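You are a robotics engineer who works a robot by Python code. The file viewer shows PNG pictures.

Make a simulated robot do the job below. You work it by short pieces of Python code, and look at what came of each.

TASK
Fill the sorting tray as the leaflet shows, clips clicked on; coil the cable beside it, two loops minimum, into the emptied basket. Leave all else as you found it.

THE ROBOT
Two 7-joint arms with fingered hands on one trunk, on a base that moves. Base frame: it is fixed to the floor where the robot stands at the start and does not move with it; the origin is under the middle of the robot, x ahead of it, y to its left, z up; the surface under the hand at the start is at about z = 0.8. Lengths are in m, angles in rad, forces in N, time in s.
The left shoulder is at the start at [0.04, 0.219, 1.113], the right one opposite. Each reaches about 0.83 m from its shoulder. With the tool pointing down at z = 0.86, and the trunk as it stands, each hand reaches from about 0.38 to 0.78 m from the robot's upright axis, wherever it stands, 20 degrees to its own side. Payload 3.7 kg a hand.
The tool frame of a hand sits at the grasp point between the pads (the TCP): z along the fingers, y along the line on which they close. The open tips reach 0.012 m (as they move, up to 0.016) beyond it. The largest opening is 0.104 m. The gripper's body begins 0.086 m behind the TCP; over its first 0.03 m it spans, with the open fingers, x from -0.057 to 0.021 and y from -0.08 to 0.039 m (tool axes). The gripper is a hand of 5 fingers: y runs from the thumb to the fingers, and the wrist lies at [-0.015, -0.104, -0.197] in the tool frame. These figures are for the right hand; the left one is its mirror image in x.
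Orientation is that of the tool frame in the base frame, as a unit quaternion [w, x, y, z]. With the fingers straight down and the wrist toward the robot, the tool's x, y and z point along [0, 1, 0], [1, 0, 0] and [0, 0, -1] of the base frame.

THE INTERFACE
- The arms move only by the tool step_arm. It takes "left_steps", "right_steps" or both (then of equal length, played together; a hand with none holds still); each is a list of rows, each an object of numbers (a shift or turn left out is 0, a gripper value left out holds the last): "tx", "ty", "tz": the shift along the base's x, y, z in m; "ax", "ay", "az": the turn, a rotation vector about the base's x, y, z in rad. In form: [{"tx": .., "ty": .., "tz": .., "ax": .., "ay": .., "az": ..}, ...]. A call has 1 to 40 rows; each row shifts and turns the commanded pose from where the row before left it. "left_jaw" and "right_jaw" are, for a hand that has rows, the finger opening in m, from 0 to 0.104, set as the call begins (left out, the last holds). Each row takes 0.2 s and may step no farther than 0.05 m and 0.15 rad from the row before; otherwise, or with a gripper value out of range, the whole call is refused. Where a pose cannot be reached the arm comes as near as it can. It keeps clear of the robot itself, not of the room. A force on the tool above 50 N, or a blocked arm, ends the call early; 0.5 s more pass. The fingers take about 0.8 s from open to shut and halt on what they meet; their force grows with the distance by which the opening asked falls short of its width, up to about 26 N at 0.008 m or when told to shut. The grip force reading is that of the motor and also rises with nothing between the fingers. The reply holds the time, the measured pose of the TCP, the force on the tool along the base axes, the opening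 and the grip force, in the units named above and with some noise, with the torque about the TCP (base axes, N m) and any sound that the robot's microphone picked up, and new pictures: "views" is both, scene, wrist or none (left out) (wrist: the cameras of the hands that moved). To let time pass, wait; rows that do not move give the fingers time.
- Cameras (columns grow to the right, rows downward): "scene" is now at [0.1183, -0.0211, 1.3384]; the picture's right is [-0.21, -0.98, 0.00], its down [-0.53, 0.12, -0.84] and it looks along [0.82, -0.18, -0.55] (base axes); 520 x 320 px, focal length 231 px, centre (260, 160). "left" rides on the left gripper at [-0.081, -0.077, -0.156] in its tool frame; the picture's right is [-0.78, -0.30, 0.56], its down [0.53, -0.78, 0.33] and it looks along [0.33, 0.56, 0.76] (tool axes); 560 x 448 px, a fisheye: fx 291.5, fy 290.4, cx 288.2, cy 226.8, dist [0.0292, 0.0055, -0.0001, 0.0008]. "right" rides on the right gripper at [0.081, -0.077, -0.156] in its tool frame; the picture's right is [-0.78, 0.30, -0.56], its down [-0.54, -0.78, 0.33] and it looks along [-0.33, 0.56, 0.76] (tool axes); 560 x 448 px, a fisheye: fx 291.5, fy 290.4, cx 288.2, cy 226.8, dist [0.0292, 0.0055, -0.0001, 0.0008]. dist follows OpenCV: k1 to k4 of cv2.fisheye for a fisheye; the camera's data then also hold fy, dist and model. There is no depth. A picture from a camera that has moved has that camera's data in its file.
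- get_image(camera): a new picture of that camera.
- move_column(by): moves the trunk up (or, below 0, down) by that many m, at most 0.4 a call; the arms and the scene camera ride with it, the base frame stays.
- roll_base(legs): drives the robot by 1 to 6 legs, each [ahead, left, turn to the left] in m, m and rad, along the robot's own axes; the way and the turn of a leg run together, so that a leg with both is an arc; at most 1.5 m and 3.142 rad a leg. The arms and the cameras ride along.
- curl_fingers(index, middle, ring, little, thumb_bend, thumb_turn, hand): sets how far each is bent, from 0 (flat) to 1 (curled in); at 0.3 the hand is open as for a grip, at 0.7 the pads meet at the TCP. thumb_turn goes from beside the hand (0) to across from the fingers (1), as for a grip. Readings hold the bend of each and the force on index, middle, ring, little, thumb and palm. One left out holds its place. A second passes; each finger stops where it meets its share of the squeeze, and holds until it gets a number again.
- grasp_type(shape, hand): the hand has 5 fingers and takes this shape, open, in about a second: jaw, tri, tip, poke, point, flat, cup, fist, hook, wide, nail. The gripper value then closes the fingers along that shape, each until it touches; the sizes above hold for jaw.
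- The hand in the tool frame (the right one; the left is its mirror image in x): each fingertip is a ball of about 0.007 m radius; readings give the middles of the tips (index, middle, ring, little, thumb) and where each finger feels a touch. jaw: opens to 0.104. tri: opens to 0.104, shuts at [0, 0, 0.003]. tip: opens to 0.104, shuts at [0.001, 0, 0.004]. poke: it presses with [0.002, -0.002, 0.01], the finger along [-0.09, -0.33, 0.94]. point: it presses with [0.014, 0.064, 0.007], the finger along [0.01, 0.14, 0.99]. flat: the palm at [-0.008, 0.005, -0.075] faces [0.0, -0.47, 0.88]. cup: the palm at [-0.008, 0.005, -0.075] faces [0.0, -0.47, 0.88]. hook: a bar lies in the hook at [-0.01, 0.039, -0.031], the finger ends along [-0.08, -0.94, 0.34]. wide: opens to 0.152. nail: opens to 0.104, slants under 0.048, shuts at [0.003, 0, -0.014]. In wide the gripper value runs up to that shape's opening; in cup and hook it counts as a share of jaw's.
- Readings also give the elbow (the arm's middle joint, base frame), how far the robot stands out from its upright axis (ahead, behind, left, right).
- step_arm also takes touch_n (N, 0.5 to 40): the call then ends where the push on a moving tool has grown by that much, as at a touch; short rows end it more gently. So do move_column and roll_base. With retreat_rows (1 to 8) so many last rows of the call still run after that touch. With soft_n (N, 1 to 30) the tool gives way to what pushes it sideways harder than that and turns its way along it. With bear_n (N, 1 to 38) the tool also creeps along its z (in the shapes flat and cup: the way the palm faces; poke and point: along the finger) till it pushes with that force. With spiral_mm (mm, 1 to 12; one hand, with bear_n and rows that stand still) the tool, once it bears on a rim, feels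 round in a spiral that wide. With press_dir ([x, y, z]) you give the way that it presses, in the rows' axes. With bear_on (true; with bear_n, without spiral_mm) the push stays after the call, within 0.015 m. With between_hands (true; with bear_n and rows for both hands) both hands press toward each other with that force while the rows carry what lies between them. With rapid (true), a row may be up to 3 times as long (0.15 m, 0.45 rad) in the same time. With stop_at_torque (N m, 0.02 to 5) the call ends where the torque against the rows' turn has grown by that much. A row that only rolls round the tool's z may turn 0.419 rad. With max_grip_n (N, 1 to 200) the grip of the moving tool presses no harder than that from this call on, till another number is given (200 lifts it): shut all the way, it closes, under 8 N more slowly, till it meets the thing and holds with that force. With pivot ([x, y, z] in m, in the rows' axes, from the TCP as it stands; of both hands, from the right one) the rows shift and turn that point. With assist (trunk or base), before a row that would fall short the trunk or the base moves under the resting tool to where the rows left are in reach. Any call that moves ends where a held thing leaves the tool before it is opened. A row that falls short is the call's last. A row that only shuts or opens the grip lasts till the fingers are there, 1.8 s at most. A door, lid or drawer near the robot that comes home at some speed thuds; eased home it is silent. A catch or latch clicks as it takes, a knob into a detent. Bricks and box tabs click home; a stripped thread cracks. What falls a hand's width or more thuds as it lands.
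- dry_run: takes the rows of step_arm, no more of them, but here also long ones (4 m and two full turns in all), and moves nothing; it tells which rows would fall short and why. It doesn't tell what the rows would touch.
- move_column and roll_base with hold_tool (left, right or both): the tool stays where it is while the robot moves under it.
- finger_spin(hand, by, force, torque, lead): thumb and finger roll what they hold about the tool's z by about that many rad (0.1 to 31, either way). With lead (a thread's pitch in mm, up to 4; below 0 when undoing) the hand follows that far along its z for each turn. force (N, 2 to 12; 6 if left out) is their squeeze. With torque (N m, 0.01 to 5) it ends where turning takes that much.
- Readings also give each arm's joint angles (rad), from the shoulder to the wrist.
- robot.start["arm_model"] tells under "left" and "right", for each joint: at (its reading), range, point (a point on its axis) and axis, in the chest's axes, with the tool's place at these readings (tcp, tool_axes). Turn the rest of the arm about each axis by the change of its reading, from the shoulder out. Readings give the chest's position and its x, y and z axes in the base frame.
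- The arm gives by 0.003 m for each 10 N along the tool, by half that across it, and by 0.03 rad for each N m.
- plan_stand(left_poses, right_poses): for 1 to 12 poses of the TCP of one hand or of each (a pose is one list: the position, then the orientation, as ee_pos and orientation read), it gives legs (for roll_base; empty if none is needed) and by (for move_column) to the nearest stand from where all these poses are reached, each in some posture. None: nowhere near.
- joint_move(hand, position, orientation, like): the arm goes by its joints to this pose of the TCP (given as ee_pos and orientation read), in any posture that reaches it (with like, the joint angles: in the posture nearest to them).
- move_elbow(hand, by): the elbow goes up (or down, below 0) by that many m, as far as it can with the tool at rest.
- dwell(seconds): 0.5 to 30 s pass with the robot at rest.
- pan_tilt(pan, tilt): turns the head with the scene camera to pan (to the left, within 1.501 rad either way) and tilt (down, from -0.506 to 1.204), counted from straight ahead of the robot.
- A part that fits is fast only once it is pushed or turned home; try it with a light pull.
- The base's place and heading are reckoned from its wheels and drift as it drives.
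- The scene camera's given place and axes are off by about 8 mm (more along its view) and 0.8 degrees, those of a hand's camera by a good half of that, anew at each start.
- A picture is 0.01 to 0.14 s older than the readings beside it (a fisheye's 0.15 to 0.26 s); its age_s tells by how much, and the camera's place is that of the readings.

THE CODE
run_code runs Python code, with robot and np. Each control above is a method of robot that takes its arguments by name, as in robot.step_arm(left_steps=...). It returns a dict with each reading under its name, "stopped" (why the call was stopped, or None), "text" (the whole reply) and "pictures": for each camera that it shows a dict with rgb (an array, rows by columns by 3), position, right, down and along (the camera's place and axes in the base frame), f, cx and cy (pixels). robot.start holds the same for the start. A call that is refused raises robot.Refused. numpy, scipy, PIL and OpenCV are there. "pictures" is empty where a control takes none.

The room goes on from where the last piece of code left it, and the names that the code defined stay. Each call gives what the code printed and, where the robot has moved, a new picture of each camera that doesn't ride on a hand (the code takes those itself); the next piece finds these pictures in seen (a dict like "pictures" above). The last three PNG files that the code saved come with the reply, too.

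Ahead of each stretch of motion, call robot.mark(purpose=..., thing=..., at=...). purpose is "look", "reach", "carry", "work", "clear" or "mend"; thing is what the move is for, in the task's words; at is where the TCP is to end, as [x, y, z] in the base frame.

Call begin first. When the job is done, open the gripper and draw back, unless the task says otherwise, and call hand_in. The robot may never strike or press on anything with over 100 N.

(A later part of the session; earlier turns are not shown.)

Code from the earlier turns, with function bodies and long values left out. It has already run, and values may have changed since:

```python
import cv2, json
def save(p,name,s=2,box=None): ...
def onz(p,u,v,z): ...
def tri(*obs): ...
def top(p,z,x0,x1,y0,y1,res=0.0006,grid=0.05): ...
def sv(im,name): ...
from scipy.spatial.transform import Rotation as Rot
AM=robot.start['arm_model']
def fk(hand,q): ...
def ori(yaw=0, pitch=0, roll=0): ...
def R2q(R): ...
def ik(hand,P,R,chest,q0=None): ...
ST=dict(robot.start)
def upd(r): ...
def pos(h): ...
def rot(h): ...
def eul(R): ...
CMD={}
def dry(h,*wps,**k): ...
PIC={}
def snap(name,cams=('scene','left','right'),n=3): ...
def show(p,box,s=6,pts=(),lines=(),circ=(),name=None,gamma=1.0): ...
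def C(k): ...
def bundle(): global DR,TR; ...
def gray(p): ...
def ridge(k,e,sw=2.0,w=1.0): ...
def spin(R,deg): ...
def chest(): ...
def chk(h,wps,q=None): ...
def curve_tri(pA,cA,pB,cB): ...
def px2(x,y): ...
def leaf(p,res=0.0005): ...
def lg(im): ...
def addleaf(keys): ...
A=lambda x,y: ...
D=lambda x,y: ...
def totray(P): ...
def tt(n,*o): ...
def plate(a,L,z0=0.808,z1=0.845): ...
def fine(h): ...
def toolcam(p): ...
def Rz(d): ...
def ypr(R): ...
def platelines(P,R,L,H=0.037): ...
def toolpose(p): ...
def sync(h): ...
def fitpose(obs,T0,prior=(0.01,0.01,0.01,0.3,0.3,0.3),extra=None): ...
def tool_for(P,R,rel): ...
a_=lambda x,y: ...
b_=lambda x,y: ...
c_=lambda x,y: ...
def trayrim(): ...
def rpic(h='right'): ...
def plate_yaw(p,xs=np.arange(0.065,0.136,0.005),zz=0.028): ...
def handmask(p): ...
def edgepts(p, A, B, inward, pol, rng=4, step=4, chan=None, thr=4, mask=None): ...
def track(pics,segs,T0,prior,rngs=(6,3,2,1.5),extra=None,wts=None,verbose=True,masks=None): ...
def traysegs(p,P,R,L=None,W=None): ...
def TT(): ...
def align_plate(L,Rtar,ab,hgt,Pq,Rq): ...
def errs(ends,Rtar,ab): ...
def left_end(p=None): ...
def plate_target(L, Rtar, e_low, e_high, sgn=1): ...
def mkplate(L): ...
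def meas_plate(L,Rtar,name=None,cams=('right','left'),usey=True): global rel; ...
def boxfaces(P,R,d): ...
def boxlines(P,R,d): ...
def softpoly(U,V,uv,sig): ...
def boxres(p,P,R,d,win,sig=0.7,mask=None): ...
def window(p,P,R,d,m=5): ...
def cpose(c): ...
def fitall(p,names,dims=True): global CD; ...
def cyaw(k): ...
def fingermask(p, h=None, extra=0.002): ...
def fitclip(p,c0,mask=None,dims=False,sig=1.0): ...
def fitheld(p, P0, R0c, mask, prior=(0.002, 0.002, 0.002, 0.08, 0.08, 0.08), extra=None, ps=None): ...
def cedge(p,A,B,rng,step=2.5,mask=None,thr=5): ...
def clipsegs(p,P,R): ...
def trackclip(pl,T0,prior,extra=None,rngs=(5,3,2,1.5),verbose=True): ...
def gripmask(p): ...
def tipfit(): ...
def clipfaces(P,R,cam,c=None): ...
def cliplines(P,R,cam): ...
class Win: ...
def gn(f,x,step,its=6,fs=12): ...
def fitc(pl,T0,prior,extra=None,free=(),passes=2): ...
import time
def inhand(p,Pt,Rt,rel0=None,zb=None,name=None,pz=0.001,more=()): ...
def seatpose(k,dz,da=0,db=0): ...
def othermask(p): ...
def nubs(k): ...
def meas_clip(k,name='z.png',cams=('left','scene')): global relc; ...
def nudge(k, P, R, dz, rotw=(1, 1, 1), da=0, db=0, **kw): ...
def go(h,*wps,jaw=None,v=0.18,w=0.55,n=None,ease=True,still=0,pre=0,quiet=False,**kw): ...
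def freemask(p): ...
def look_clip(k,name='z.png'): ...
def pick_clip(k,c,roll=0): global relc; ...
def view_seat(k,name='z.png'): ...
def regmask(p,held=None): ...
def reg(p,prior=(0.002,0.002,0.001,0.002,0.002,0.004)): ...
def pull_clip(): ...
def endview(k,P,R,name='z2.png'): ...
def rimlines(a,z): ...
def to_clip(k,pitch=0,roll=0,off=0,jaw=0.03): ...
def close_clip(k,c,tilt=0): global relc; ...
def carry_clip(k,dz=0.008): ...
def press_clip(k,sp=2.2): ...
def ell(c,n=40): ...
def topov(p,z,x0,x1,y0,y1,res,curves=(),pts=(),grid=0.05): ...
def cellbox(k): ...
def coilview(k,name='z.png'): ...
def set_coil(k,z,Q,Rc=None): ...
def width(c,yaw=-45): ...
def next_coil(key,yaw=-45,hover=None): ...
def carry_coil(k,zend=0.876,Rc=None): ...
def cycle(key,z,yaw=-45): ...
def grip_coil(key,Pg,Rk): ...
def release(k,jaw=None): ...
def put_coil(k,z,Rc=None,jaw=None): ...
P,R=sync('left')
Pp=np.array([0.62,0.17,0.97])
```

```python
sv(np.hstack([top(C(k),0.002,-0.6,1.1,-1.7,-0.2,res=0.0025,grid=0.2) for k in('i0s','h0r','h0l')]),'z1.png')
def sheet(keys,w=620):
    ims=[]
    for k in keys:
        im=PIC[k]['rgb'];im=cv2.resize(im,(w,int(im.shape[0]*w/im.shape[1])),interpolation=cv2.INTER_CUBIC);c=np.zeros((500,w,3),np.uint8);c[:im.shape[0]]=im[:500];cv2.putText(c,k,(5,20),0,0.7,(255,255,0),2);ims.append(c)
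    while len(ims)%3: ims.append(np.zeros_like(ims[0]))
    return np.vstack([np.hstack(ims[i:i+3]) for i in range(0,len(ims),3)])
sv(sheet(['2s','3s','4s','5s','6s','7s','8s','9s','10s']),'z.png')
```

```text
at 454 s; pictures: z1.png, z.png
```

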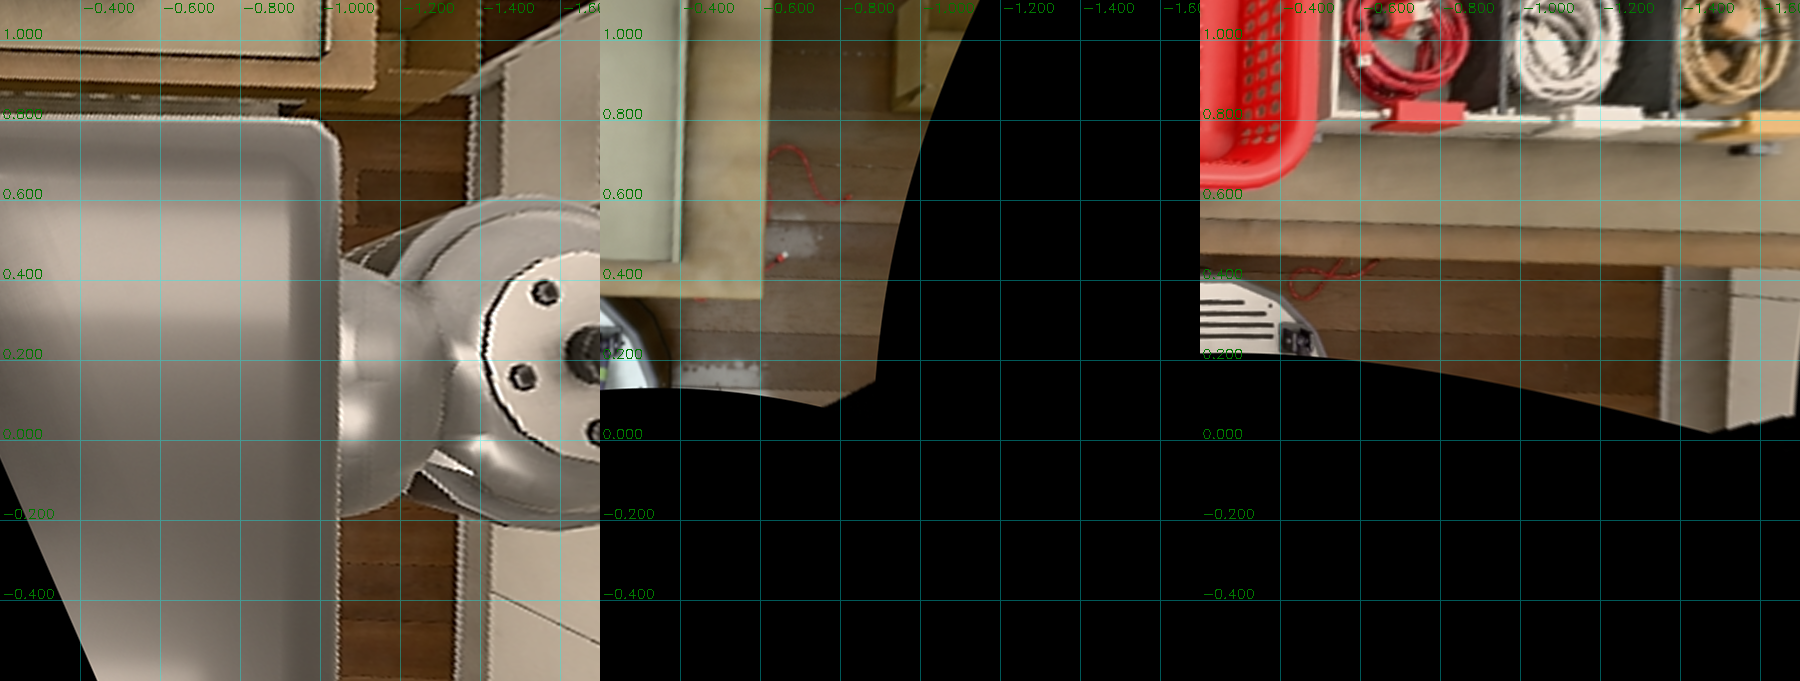

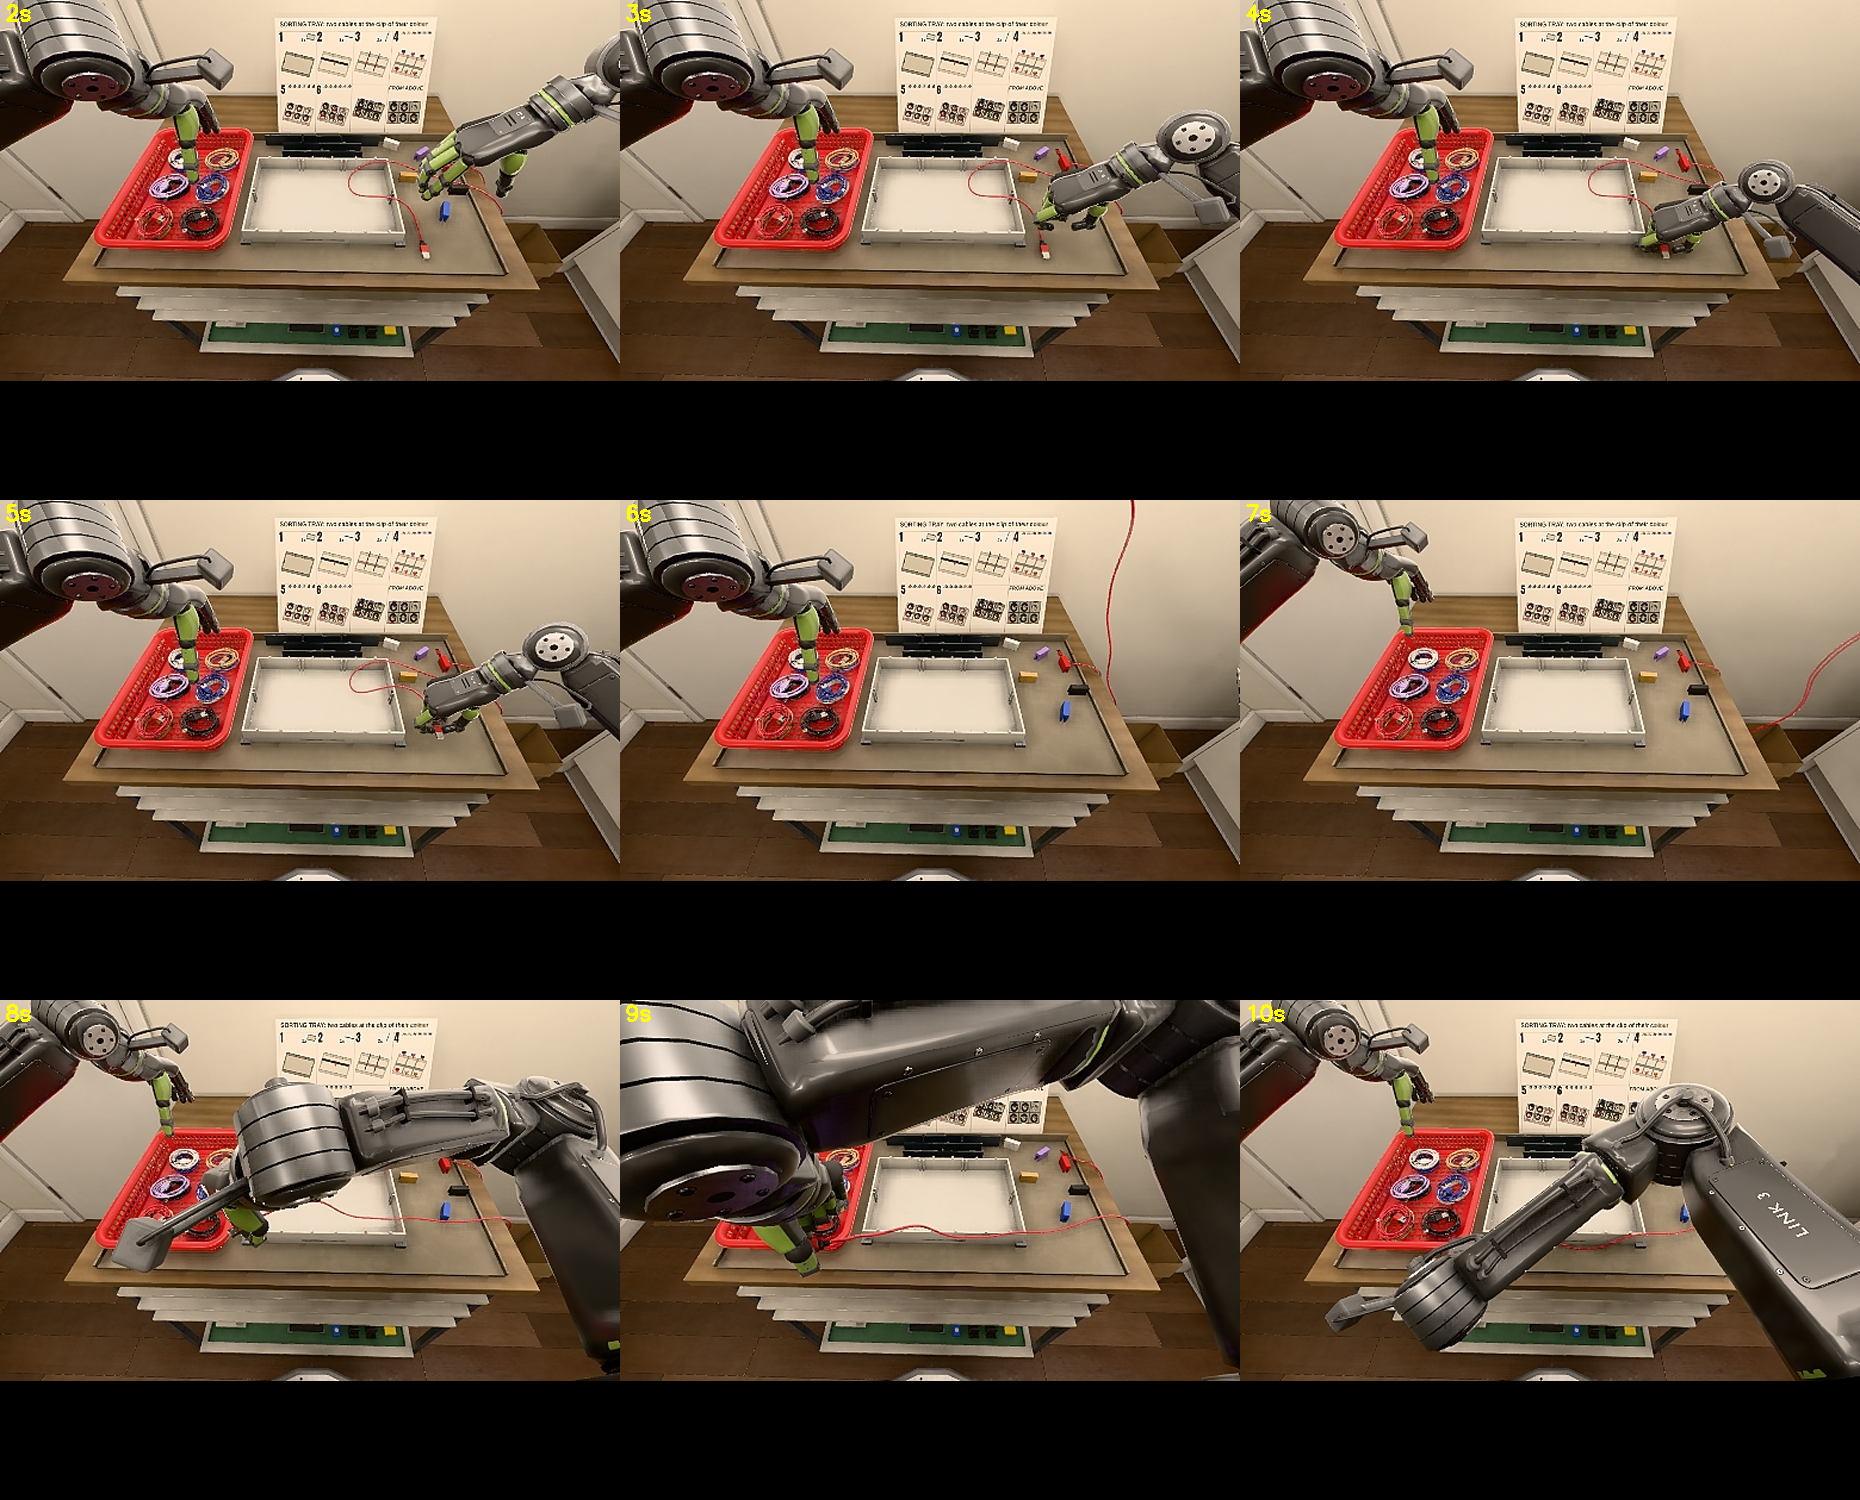

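```python
for h in('left','right'):
    m=AM[h];print(h,np.round(m['range'],2).tolist());print(np.round(m['point'],3).tolist());print(np.round(m['axis'],2).tolist(),m['at'],m['tcp'])
pts=np.array(AM['left']['point']);print(np.linalg.norm(np.diff(pts,axis=0),axis=1))
print(ST['left_joint angles'],ST['right_joint angles'])
Pp=np.array([0.455,-0.652,-0.004])
for h in('left','right'):
    for yaw in(37,-143):
        for pitch in(0,-10):
            poses=[list(Pp+np.array([0,0,dz]))+list(R2q(ori(yaw,pitch))) for dz in(0.08,0)]
            poses=[[float(a) for a in q] for q in poses]
            try:
                r=robot.plan_stand(**{h+'_poses':poses});print(h,yaw,pitch,r['text'][:300])
            except Exception as e: print(h,yaw,e)
```

```text
left [[-1.15, 2.97], [-0.4, 2.57], [-2.57, 2.57], [0.03, 2.51], [-2.86, 2.86], [-2.01, 2.01], [-3.0, 3.0]]
[[0.038, 0.151, 0.001], [0.038, 0.219, 0.001], [0.099, 0.292, -0.002], [0.257, 0.45, 0.002], [0.292, 0.369, 0.04], [0.329, 0.187, 0.11], [0.362, 0.187, 0.066]]
[[0.0, -1.0, 0.0], [0.04, 0.0, 1.0], [-0.65, -0.76, 0.02], [0.31, -0.29, -0.91], [-0.18, 0.92, -0.35], [-0.74, -0.36, -0.56], [-0.6, 0.0, 0.8]] [1.53345, 0.86795, -1.10898, 2.20156, 1.17426, -1.74271, 1.19817] [0.4339, 0.1716, -0.087]
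right [[-1.15, 2.97], [-0.4, 2.57], [-2.57, 2.57], [0.03, 2.51], [-2.86, 2.86], [-2.01, 2.01], [-3.0, 3.0]]
[[0.038, -0.15, 0.001], [0.038, -0.219, 0.001], [0.101, -0.286, -0.024], [0.262, -0.432, -0.071], [0.331, -0.386, -0.022], [0.442, -0.263, 0.088], [0.475, -0.263, 0.044]]
[[0.0, -1.0, 0.0], [-0.36, -0.0, -0.93], [0.66, -0.7, -0.26], [-0.23, -0.52, 0.82], [0.56, 0.62, 0.55], [-0.49, 0.78, -0.37], [0.6, 0.0, -0.8]] [1.1959, 0.77859, -0.74508, 1.77797, -2.21639, 1.67395, -2.47296] [0.547, -0.2482, -0.1092]
[0.0685     0.09510589 0.22297547 0.09582891 0.19907579 0.05496071]
[1.059, 1.309, -0.792, 1.92, 1.738, -1.258, -0.307] [1.494, 1.386, -1.388, 1.62, 2.014, -1.206, -0.794]
left 37 0 legs: None
by: None
left 37 -10 legs: None
by: None
left -143 0 legs: None
by: None
left -143 -10 legs: None
by: None
right 37 0 legs: None
by: None
right 37 -10 legs: None
by: None
right -143 0 legs: None
by: None
right -143 -10 legs: None
by: None
at 454 s; pictures: scene
```

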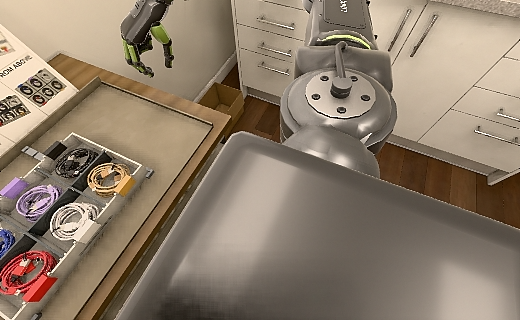

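```python
def ps_(h,poses):
    poses=[[float(a) for a in list(P)+list(R2q(R))] for P,R in poses]
    r=robot.plan_stand(**{h+'_poses':poses});return r.get('legs'),r.get('by')
for z in(0.15,0.08,0.04,0.01,-0.005):
    for pitch in(0,-15,-28):
        print(z,pitch,[ps_('right',[(np.array([0.27,-0.56,z]),ori(yaw,pitch))]) for yaw in(-60,0,40)])
```

```text
0.15 0 [([], -0.3), ([[0.0, -0.075, 0.0]], -0.3), ([[-0.075, -0.15, 0.0]], -0.3)]
0.15 -15 [([], -0.3), ([[0.0, -0.075, 0.0]], -0.3), ([[0.0, -0.075, 0.0]], -0.3)]
0.15 -28 [([], -0.3), ([], -0.3), ([], -0.3)]
0.08 0 [([], -0.3), ([[-0.075, -0.15, 0.0]], -0.3), ([[-0.075, -0.15, 0.0]], -0.3)]
0.08 -15 [([[0.0, -0.075, 0.0]], -0.3), ([[0.0, -0.15, 0.0]], -0.3), ([[-0.075, -0.15, 0.0]], -0.3)]
0.08 -28 [([[0.0, -0.075, 0.0]], -0.3), ([[0.0, -0.15, 0.0]], -0.3), ([[0.0, -0.075, 0.0]], -0.3)]
0.04 0 [(None, None), ([[-0.075, -0.15, 0.0]], -0.3), (None, None)]
0.04 -15 [([[0.0, -0.075, 0.0]], -0.3), ([[-0.075, -0.15, 0.0]], -0.3), ([[-0.075, -0.15, 0.0]], -0.3)]
0.04 -28 [([[0.0, -0.075, 0.0]], -0.3), ([[0.0, -0.15, 0.0]], -0.3), ([[0.0, -0.075, 0.0]], -0.3)]
0.01 0 [(None, None), (None, None), (None, None)]
0.01 -15 [(None, None), (None, None), (None, None)]
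0.01 -28 [(None, None), (None, None), (None, None)]
-0.005 0 [(None, None), (None, None), (None, None)]
-0.005 -15 [(None, None), (None, None), (None, None)]
-0.005 -28 [(None, None), (None, None), (None, None)]
at 454 s; pictures: scene
```

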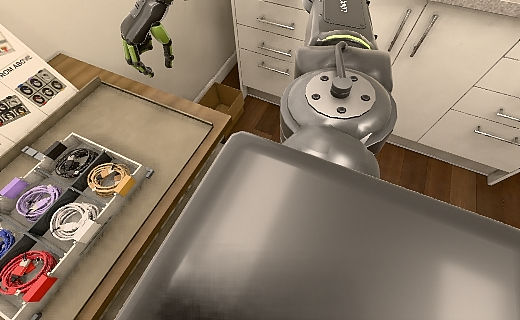

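```python
B0=np.array([0.1829,-0.1293]);t0=time.time()
def reach_rel(h,ax,lt,z,R):
    l,b=ps_(h,[(np.array([B0[0]+ax,B0[1]+lt,z+0.05]),R)]);return l==[] and b is not None
for yaw,pitch in((0,-12),(37,-8),(60,-8),(90,-8),(60,-18)):
    print('left yaw',yaw,'pitch',pitch)
    for ax in(0.28,0.22,0.16,0.10,0.04):
        print(' ',ax,''.join('#' if reach_rel('left',ax,lt,-0.005,ori(yaw,pitch)) else '.' for lt in np.arange(0.24,0.52,0.03)))
    if time.time()-t0>200: break
print(time.time()-t0)
```

```text
left yaw 0 pitch -12
  0.28 ..........
  0.22 ###.......
  0.16 .###......
  0.1 ..##......
  0.04 ..##......
left yaw 37 pitch -8
  0.28 ..........
  0.22 ..###.....
  0.16 ...###....
  0.1 ....##....
  0.04 ....##....
left yaw 60 pitch -8
  0.28 ..........
  0.22 ...##.....
  0.16 ....##....
  0.1 ....###...
  0.04 ....###...
left yaw 90 pitch -8
  0.28 ..........
  0.22 ..........
  0.16 ....##....
  0.1 .....##...
  0.04 .....##...
left yaw 60 pitch -18
  0.28 ..........
  0.22 ..##......
  0.16 ..###.....
  0.1 ...##.....
  0.04 ...##.....
64.67792105674744
at 454 s; pictures: scene
```

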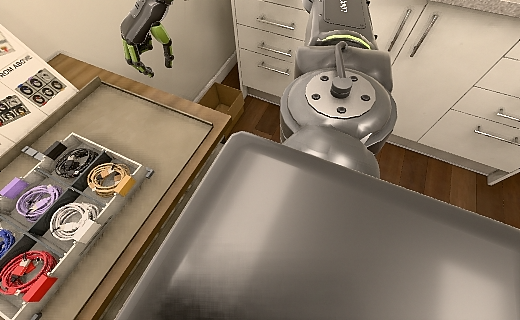

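```python
sync('left');sync('right')
LW=[(np.array([0.45,0.25,0.95]),ori(-15,0)),(np.array([0.36,0.30,0.78]),ori(30,-5)),(np.array([0.258,0.276,0.44]),ori(95,-8))]
dry('left',*LW)
chk('left',[(np.array([0.54,0.21,0.96]),ori(-32)),LW[0],(np.array([0.40,0.28,0.87]),ori(8)),LW[1],(np.array([0.31,0.29,0.6]),ori(62,-7)),LW[2],(np.array([0.258,0.276,0.345]),ori(95,-8))])
for P,y in(((0.53,-0.22,0.96),75),((0.55,-0.25,0.96),60),((0.50,-0.30,0.96),60)):
    dry('right',(np.array(P),ori(y)));chk('right',[(np.array(P),ori(y))])
print(ST['left_elbow'],ST['right_elbow'])
```

```text
25 left hand would fall short: row 9, 10, 11, 12, 13, 14, 15, 16, 18 (row 9: joint 4 at its end (1 is at the shoulder); short by 0.026 m and 0.105 rad; another posture of the arm reaches the last pose; with assist the robot looks for a place from which the rows are in reach)
left fingertips at the last pose, as now bent (base frame): [[0.253, 0.325, 0.43], [0.248, 0.278, 0.488], [0.233, 0.275, 0.496], [0.222, 0.274, 0.503], [0.262, 0.227, 0.444]]
[0.54 0.21 0.96] [ 1.04  1.73 -0.93  2.22  1.74 -0.97 -0.05] 0.0 0.0 elb [0.19 0.4  1.14] toolx [0.53 0.85 0.  ]
[0.45 0.25 0.95] [ 1.14  2.18 -1.17  2.45  1.73 -0.77  0.06] 0.0 0.0 elb [0.07 0.36 1.19] toolx [0.26 0.97 0.  ]
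[0.4  0.28 0.87] [ 2.12  2.48 -1.97  2.49  1.22 -1.26  0.18] 0.0106 0.057 elb [0.02 0.3  0.98] toolx [-0.14  0.99  0.  ]
[0.36 0.3  0.78] [ 1.92  2.55 -2.29  2.49  0.66 -1.06  0.69] 0.0031 0.013 elb [-0.01  0.28  1.01] toolx [-0.5   0.87  0.  ]
[0.31 0.29 0.6 ] [ 1.98  2.55 -2.55  2.12  0.62 -0.94  1.05] 0.0696 0.245 elb [-0.01  0.28  1.  ] toolx [-0.88  0.47  0.  ]
[0.258 0.276 0.44 ] [ 2.24  2.55 -2.55  1.56  0.94 -1.13  1.08] 0.1767 0.508 elb [0.03 0.28 0.94] toolx [-1.   -0.09  0.  ]
[0.258 0.276 0.345] [ 2.95  2.55 -2.55  0.05  1.52 -0.74 -0.37] 0.1464 0.602 elb [0.19 0.28 0.86] toolx [-1.   -0.09  0.  ]
10 every row is in reach
right fingertips at the last pose, as now bent (base frame): [[0.528, -0.196, 0.955], [0.543, -0.2, 0.955], [0.552, -0.233, 1.014], [0.563, -0.237, 1.021], [0.524, -0.241, 0.956]]
[ 0.53 -0.22  0.96] [ 1.58  0.96 -1.41  2.24  1.69 -1.05 -0.02] 0.0 0.0 elb [ 0.42 -0.6   1.12] toolx [-0.97  0.26  0.  ]
9 every row is in reach
right fingertips at the last pose, as now bent (base frame): [[0.554, -0.226, 0.955], [0.568, -0.234, 0.955], [0.568, -0.268, 1.014], [0.578, -0.275, 1.021], [0.538, -0.269, 0.956]]
[ 0.55 -0.25  0.96] [ 1.55  1.05 -1.38  2.27  1.56 -1.08  0.21] 0.0 0.0 elb [ 0.4  -0.61  1.11] toolx [-0.87  0.5   0.  ]
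9 every row is in reach
right fingertips at the last pose, as now bent (base frame): [[0.503, -0.276, 0.955], [0.517, -0.284, 0.955], [0.517, -0.318, 1.014], [0.527, -0.324, 1.021], [0.488, -0.319, 0.956]]
[ 0.5  -0.3   0.96] [ 1.55  1.31 -1.35  2.43  1.67 -1.06  0.09] 0.0 0.0 elb [ 0.32 -0.65  1.12] toolx [-0.87  0.5   0.  ]
[0.3144, 0.3901, 1.0783] [0.2947, -0.659, 1.1093]
at 454 s; pictures: scene
```

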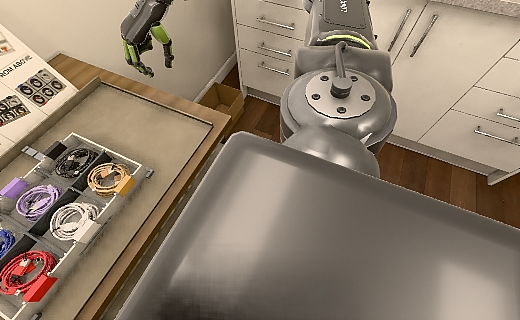

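```python
Z3=np.zeros(3)
def sols(h,P,R,seeds):
    out=[]
    for s in seeds:
        q,e,er=ik(h,np.array(P),R,Z3,s)
        if e<0.002 and er<0.01: print('  ',np.round(q,2),'elbow',np.round(fk(h,q)[2][3],2),'wrist',np.round(fk(h,q)[2][5],2));out.append(q)
    return out
for z in(-0.7665,-0.68):
    print(z)
    sols('left',(0.075,0.405,z),ori(95,-8),[[-0.3,0.15,q3,0.8,q5,q6,q7] for q3 in(0,-0.6,0.6) for q5,q6,q7 in((1.7,-0.6,0),(0,-0.6,0),(0,0.6,0),(-1.5,-0.6,1.5))])
print('right')
for P,R in(((0.34,0.0,-0.15),ori(70,55)),((0.36,-0.10,-0.17),ori(55,50))):
    sols('right',P,R,[[0.3,0.3,-0.7,2.0,q5,-0.6,0] for q5 in(0.8,1.6)])
print(np.round(fk('left',np.zeros(7))[0],3),np.round(fk('left',np.zeros(7))[1],2))
```

```text
-0.7665
   [ 0.19 -0.21  1.92  0.88  0.17 -0.14 -0.45] elbow [ 0.09  0.17 -0.31] wrist [ 0.07  0.33 -0.56]
   [ 0.07 -0.23  1.63  0.88 -0.46 -0.16  0.45] elbow [ 0.06  0.17 -0.31] wrist [ 0.07  0.33 -0.56]
   [-0.37  0.13  0.19  0.88  2.55  0.6  -1.11] elbow [-0.06  0.26 -0.3 ] wrist [ 0.07  0.33 -0.56]
   [-0.34  0.01  0.45  0.88 -0.69 -0.52  1.84] elbow [-0.05  0.23 -0.3 ] wrist [ 0.07  0.33 -0.56]
   [-0.38  0.2   0.02  0.88 -0.53 -0.64  2.15] elbow [-0.06  0.28 -0.3 ] wrist [ 0.07  0.33 -0.56]
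   [-0.33  0.    0.48  0.88 -0.7  -0.51  1.82] elbow [-0.05  0.23 -0.31] wrist [ 0.07  0.33 -0.56]
   [-0.38  0.24 -0.06  0.88  2.65  0.66 -0.93] elbow [-0.06  0.29 -0.29] wrist [ 0.07  0.33 -0.56]
   [-0.38  0.14  0.16  0.88 -0.59 -0.6   2.05] elbow [-0.06  0.27 -0.3 ] wrist [ 0.07  0.33 -0.56]
   [-0.36  0.07  0.32  0.88  2.5   0.56 -1.2 ] elbow [-0.06  0.25 -0.3 ] wrist [ 0.07  0.33 -0.56]
   [ 0.11 -0.23  1.71  0.88 -0.32 -0.15  0.24] elbow [ 0.07  0.17 -0.31] wrist [ 0.07  0.33 -0.56]
   [-0.34  0.03  0.41  0.88  2.46  0.53 -1.27] elbow [-0.05  0.24 -0.3 ] wrist [ 0.07  0.33 -0.56]
   [-0.27 -0.09  0.72  0.88 -0.77 -0.43  1.63] elbow [-0.03  0.2  -0.31] wrist [ 0.07  0.33 -0.56]
-0.68
   [-0.27 -0.38  1.05  1.45 -0.4  -0.59  0.87] elbow [-0.03  0.12 -0.29] wrist [ 0.07  0.33 -0.47]
   [-0.32 -0.36  0.98  1.45 -0.41 -0.61  0.95] elbow [-0.04  0.12 -0.29] wrist [ 0.07  0.33 -0.47]
   [-0.27 -0.38  1.05  1.45 -0.4  -0.59  0.87] elbow [-0.03  0.12 -0.29] wrist [ 0.07  0.33 -0.47]
   [-0.6  -0.01  0.37  1.45 -0.41 -0.81  1.63] elbow [-0.12  0.22 -0.27] wrist [ 0.07  0.33 -0.47]
   [-0.45 -0.25  0.74  1.45 -0.44 -0.68  1.22] elbow [-0.08  0.15 -0.29] wrist [ 0.07  0.33 -0.47]
   [-0.46 -0.23  0.71  1.45 -0.44 -0.69  1.25] elbow [-0.09  0.16 -0.29] wrist [ 0.07  0.33 -0.47]
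   [-0.38 -0.31  0.87  1.45 -0.43 -0.64  1.07] elbow [-0.06  0.14 -0.29] wrist [ 0.07  0.33 -0.47]
   [-0.64  0.14  0.19  1.45 -0.37 -0.87  1.83] elbow [-0.13  0.27 -0.26] wrist [ 0.07  0.33 -0.47]
   [-0.27 -0.38  1.05  1.45 -0.4  -0.59  0.87] elbow [-0.03  0.12 -0.29] wrist [ 0.07  0.33 -0.47]
   [-0.27 -0.38  1.05  1.45 -0.4  -0.59  0.87] elbow [-0.03  0.12 -0.29] wrist [ 0.07  0.33 -0.47]
   [-0.27 -0.38  1.05  1.45 -0.4  -0.59  0.87] elbow [-0.03  0.12 -0.29] wrist [ 0.07  0.33 -0.47]
   [-0.53 -0.14  0.55  1.45 -0.43 -0.75  1.43] elbow [-0.11  0.19 -0.28] wrist [ 0.07  0.33 -0.47]
right
   [ 0.15  0.64 -0.42  2.36  1.46 -0.59 -0.6 ] elbow [ 0.09 -0.4  -0.25] wrist [ 0.28 -0.21 -0.12]
   [ 0.18  0.69 -0.47  2.36  1.47 -0.53 -0.59] elbow [ 0.1  -0.41 -0.24] wrist [ 0.28 -0.21 -0.12]
   [-0.18  0.71 -0.02  2.42  1.46 -0.62 -0.59] elbow [ 0.02 -0.43 -0.24] wrist [ 0.25 -0.29 -0.12]
   [-0.17  0.77 -0.05  2.42  1.46 -0.56 -0.58] elbow [ 0.02 -0.44 -0.23] wrist [ 0.25 -0.29 -0.12]
[ 0.004  0.204 -0.83 ] [[ 0.   0.8 -0.6]
 [ 1.  -0.  -0. ]
 [-0.  -0.6 -0.8]]
at 454 s; pictures: none, as the robot has not moved
```

```python
def leg(frm,to):
    th=np.radians(to[2])-frm[2];d=Rot.from_euler('z',-frm[2]).as_matrix()[:2,:2]@(np.array(to[:2])-frm[:2])
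    if abs(th)>1e-4: d=Rot.from_euler('z',-th/2).as_matrix()[:2,:2]@d*(th/2)/np.sin(th/2)
    return [float(d[0]),float(d[1]),float(th)]
def base(): return np.array(ST['robot x, y, heading'])
def drive(*tos,**kw):
    f=base();L=[]
    for t in tos: L.append(leg(f,t));f=np.array([t[0],t[1],np.radians(t[2])])
    r=upd(robot.roll_base(legs=L,**kw));CMD.clear();b=base();print('legs',np.round(L,3).tolist(),'->',np.round(b[:2],4),round(np.degrees(b[2]),1),r.get('stopped'),r.get('heard'));return r
robot.mark(purpose='mend',thing='cable',at=[0.452,-0.648,0.0])
r=upd(robot.pan_tilt(pan=0.0,tilt=1.1))
drive((-0.03,-0.36,-30))
snap('j0');save(PIC['j0s'],'z.png',3)
sv(np.hstack([top(C(k),0.002,0.1,0.9,-1.1,-0.2,res=0.0014,grid=0.1) for k in('j0s','j0r','j0l')]),'z1.png')
```

```text
legs [[-0.147, -0.281, -0.52]] -> [-0.0353 -0.3717] -30.4 None None
at 458 s; pictures: scene, z.png, z1.png
```

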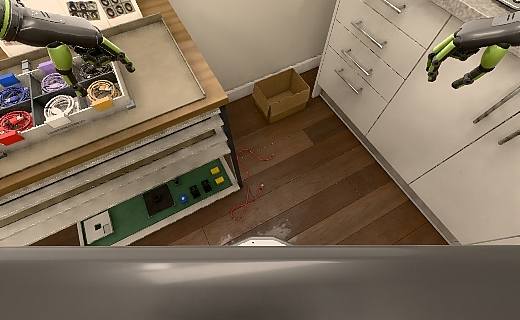

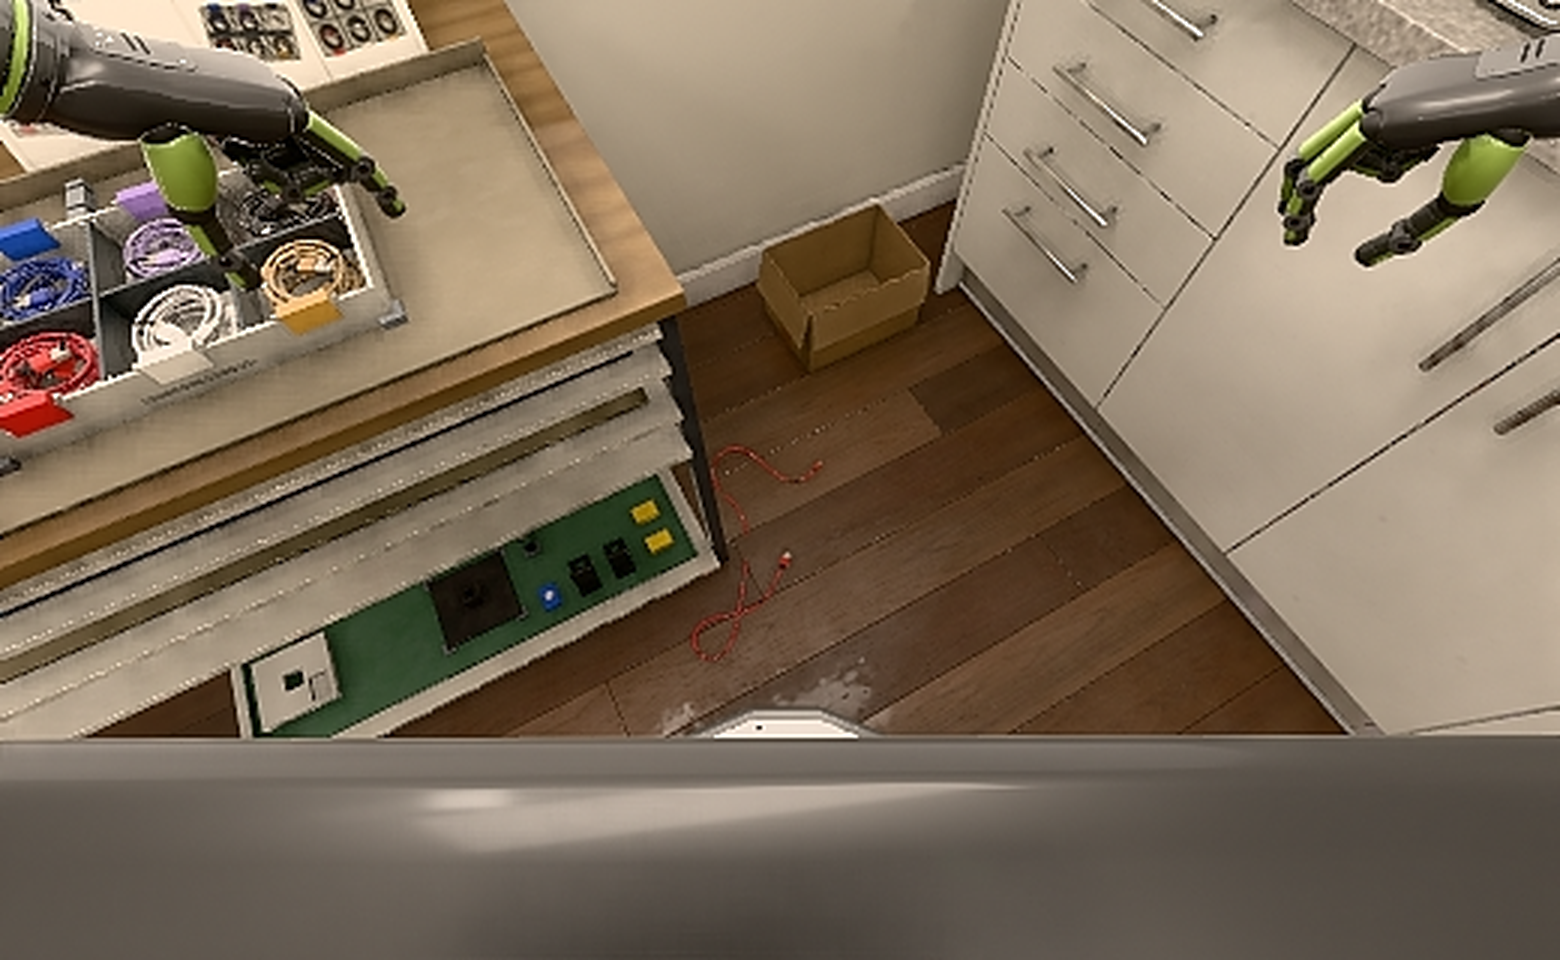

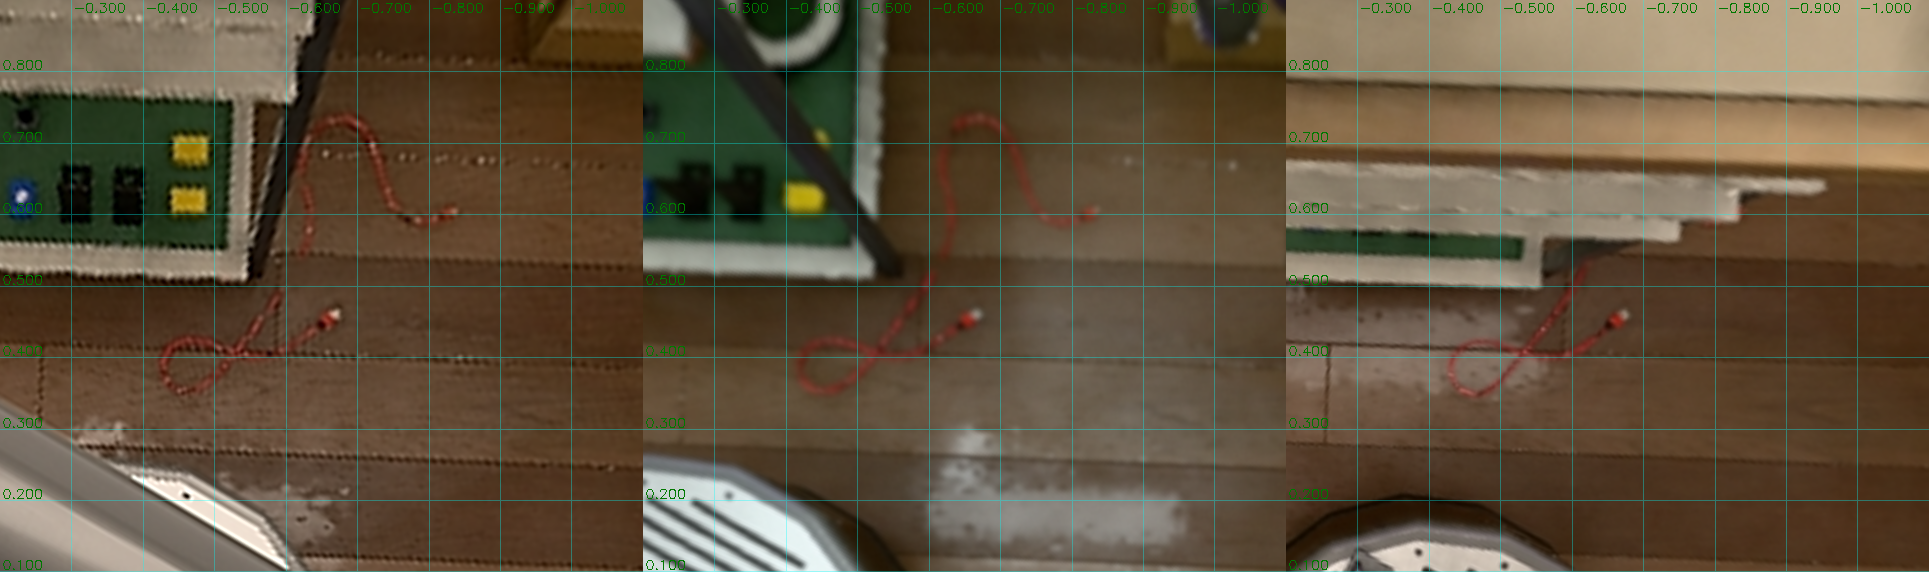

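```python
def chestT():
    A=np.array(ST['chest axes']).T;U,_,Vt=np.linalg.svd(A);return chest(),U@Vt
def wfk(h,q,T=None):
    c,A=T or chestT();p,R,pts=fk(h,q);return c+A@p,A@R,pts@A.T+c
def wik(h,P,R,q0,T=None):
    c,A=T or chestT();return ik(h,A.T@(np.array(P)-c),A.T@R,Z3,q0)
print(wfk('left',ST['left_joint angles'])[0],sync('left')[0])
qL,e,er=ik('left',np.array([0.075,0.405,-0.68]),ori(93,-8),Z3,[-0.64,0.24,0.05,1.45,-0.36,-0.9,1.9]);print(np.round(qL,2),e)
qR,e,er=ik('right',np.array([0.34,0.0,-0.15]),ori(70,55),Z3,[0.15,0.5,-0.35,2.33,1.46,-0.6,-0.6]);print(np.round(qR,2),e)
for h,qq in(('left',qL),('right',qR)):
    q0=np.array(ST[h+'_joint angles'])
    for t in np.linspace(0,1,9):
        P,R,pts=wfk(h,q0+(qq-q0)*t);print(h,round(t,2),'tcp',np.round(P,2),'cam',np.round(P+R@np.array([0.081*(1 if h=='right' else -1),-0.077,-0.156]),2),'elb',np.round(pts[3],2))
```

```text
[ 0.48570498 -0.32800319  0.97023269] [ 0.4876993  -0.32884456  0.96816519]
[-0.66  0.23  0.08  1.45 -0.35 -0.89  1.93] 8.429899082600493e-09
[ 0.12  0.58 -0.37  2.36  1.45 -0.66 -0.61] 2.531897768536192e-08
left 0.0 tcp [ 0.49 -0.33  0.97] cam [ 0.39 -0.27  1.13] elb [0.33 0.02 1.08]
left 0.12 tcp [ 0.51 -0.35  0.91] cam [ 0.42 -0.31  1.07] elb [ 0.34 -0.01  1.04]
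left 0.25 tcp [ 0.53 -0.37  0.84] cam [ 0.44 -0.35  1.01] elb [ 0.34 -0.03  0.99]
left 0.38 tcp [ 0.53 -0.37  0.77] cam [ 0.46 -0.37  0.95] elb [ 0.31 -0.04  0.94]
left 0.5 tcp [ 0.52 -0.35  0.68] cam [ 0.47 -0.37  0.87] elb [ 0.27 -0.05  0.89]
left 0.62 tcp [ 0.49 -0.3   0.6 ] cam [ 0.46 -0.34  0.79] elb [ 0.21 -0.05  0.86]
left 0.75 tcp [ 0.43 -0.24  0.52] cam [ 0.43 -0.29  0.71] elb [ 0.14 -0.05  0.84]
left 0.88 tcp [ 0.34 -0.15  0.46] cam [ 0.37 -0.22  0.64] elb [ 0.07 -0.05  0.84]
left 1.0 tcp [ 0.23 -0.06  0.43] cam [ 0.28 -0.14  0.6 ] elb [-0.01 -0.05  0.86]
right 0.0 tcp [ 0.15 -0.93  0.95] cam [ 0.05 -0.89  1.1 ] elb [-0.21 -0.89  1.11]
right 0.12 tcp [ 0.19 -0.88  0.92] cam [ 0.08 -0.85  1.07] elb [-0.18 -0.89  1.09]
right 0.25 tcp [ 0.23 -0.81  0.9 ] cam [ 0.1  -0.8   1.04] elb [-0.15 -0.89  1.06]
right 0.38 tcp [ 0.25 -0.75  0.88] cam [ 0.11 -0.76  1.02] elb [-0.13 -0.89  1.03]
right 0.5 tcp [ 0.26 -0.68  0.88] cam [ 0.11 -0.71  1.  ] elb [-0.12 -0.87  0.99]
right 0.62 tcp [ 0.26 -0.62  0.89] cam [ 0.11 -0.67  0.99] elb [-0.12 -0.85  0.95]
right 0.75 tcp [ 0.26 -0.58  0.91] cam [ 0.1  -0.64  0.98] elb [-0.12 -0.82  0.91]
right 0.88 tcp [ 0.26 -0.55  0.93] cam [ 0.08 -0.61  0.98] elb [-0.14 -0.79  0.88]
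right 1.0 tcp [ 0.25 -0.54  0.96] cam [ 0.07 -0.59  0.99] elb [-0.16 -0.75  0.85]
at 458 s; pictures: none, as the robot has not moved
```

```python
def jmove(h,q):
    P,R,_=wfk(h,q);r=upd(robot.joint_move(hand=h,position=[float(a) for a in P],orientation=[float(a) for a in R2q(R)],like=[float(a) for a in q]));CMD.pop(h,None)
    print(h,np.round(pos(h),3),np.round(ST[h+'_joint angles'],2),'elbow',ST[h+'_elbow'],r.get('stopped'),r.get('heard'));return r
jmove('right',qR);print(ST['stands out'])
drive((-0.03,-0.77,-62))
snap('j1');save(PIC['j1s'],'z.png',2.5);print(ST['stands out'],pos('left'),pos('right'),ST['right_elbow'])
```

```text
right [ 0.254 -0.543  0.961] [ 0.73  1.04 -1.16  2.37  1.19 -0.01 -0.14] elbow [-0.1447, -0.8729, 0.9891] None None
[0.498, 0.373, 0.594, 0.552]
legs [[0.295, -0.275, -0.552]] -> [-0.0303 -0.7705] -62.9 None None
[0.498, 0.373, 0.594, 0.553] [ 0.4376 -1.0229  0.9678] [ 0.1228 -1.0755  0.9622] [-0.3859, -1.1336, 0.9881]
at 464 s; pictures: scene, z.png
```

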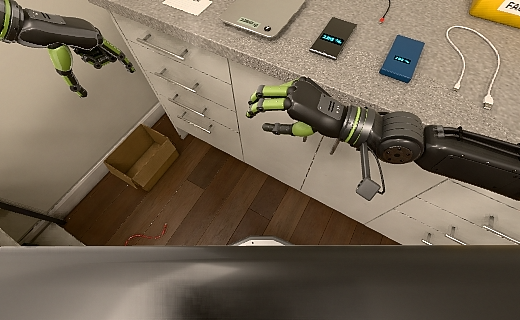

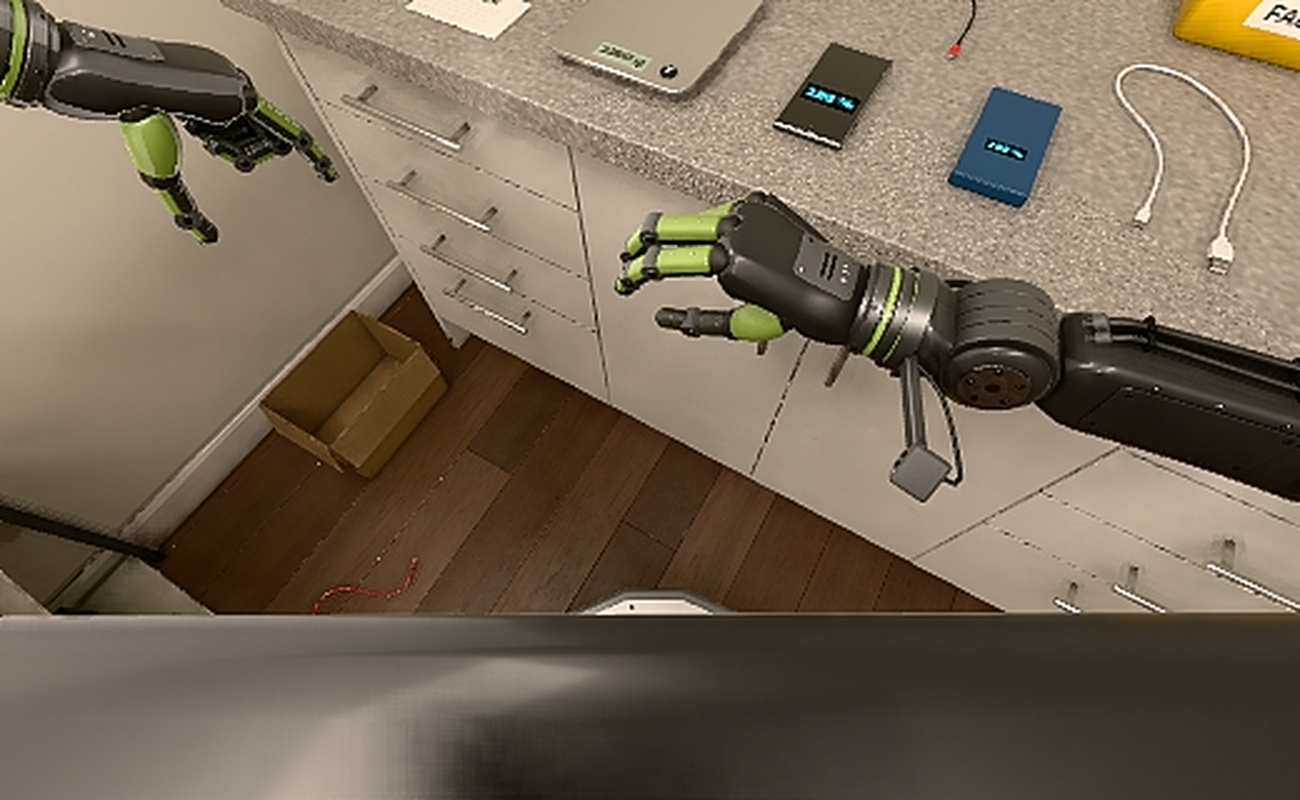

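```python
P,R,pts=wfk('right',ST['right_joint angles']);print('right joints y',np.round(pts,2).tolist())
p=C('j1s');p0=C('j0s')
# counter edge (top) and a drawer handle
for z in(0.86,0.90): print(z,[np.round(onz(p,u/2.5,v/2.5,z),3).tolist() for u,v in((400,62),(700,170),(1250,355))])
for a,b in(((345,100),(1150,2)),):
    pass
try: print('handle',tri((p,460/2.5,148/2.5),(p0,1208/3,30/3)),tri((p,525/2.5,333/2.5),(p0,1078/3,282/3)))
except Exception as e: print(e)
q0=np.array(ST['left_joint angles'])
for t in np.linspace(0,1,9):
    P,R,pts=wfk('left',q0+(qL-q0)*t);print(round(t,2),'tcp',np.round(P,2),'elb',np.round(pts[3],2))
```

```text
right joints y [[-0.15, -0.88, 1.11], [-0.21, -0.91, 1.11], [-0.27, -0.97, 1.08], [-0.39, -1.14, 0.99], [-0.29, -1.14, 0.98], [-0.1, -1.12, 0.99], [-0.04, -1.11, 0.99]]
0.86 [[0.592, -1.325, 0.86], [0.188, -1.318, 0.86], [-0.339, -1.324, 0.86]]
0.9 [[0.538, -1.281, 0.9], [0.171, -1.276, 0.9], [-0.307, -1.281, 0.9]]
handle (array([ 0.51571821, -1.29849061,  0.78819902]), [array([-1.3, -1.4]), array([0.2, 1.7])]) (array([ 0.50987087, -1.29188817,  0.37122031]), [array([-0.5, -0.4]), array([0.2, 0.6])])
0.0 tcp [ 0.43 -1.02  0.97] elb [ 0.49 -0.65  1.08]
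0.12 tcp [ 0.44 -1.05  0.91] elb [ 0.49 -0.67  1.04]
0.25 tcp [ 0.45 -1.08  0.84] elb [ 0.47 -0.69  0.99]
0.38 tcp [ 0.45 -1.08  0.77] elb [ 0.44 -0.68  0.94]
0.5 tcp [ 0.45 -1.05  0.68] elb [ 0.4  -0.67  0.89]
0.62 tcp [ 0.45 -1.    0.6 ] elb [ 0.35 -0.64  0.86]
0.75 tcp [ 0.44 -0.92  0.52] elb [ 0.3  -0.6   0.84]
0.88 tcp [ 0.41 -0.8   0.46] elb [ 0.23 -0.56  0.84]
1.0 tcp [ 0.36 -0.66  0.43] elb [ 0.17 -0.52  0.86]
at 464 s; pictures: none, as the robot has not moved
```

```python
robot.mark(purpose='mend',thing='cable',at=[0.449,-0.657,0.0])
jmove('left',qL);print(eul(rot('left')),ST['stands out'],ST['chest position'],ST['trunk travel left (down, up)'])
snap('j2',cams=('left','scene'));save(PIC['j2l'],'z.png',2)
```

```text
left [ 0.364 -0.657  0.432] [-0.65  0.19  0.13  1.45 -0.36 -0.87  1.87] elbow [0.1594, -0.5266, 0.8559] None None
[30.2 -8.1 -0.2] [0.384, 0.375, 0.465, 0.553] [-0.0324, -0.7708, 1.1136] [-0.351, 0.12]
at 468 s; pictures: scene, z.png
```

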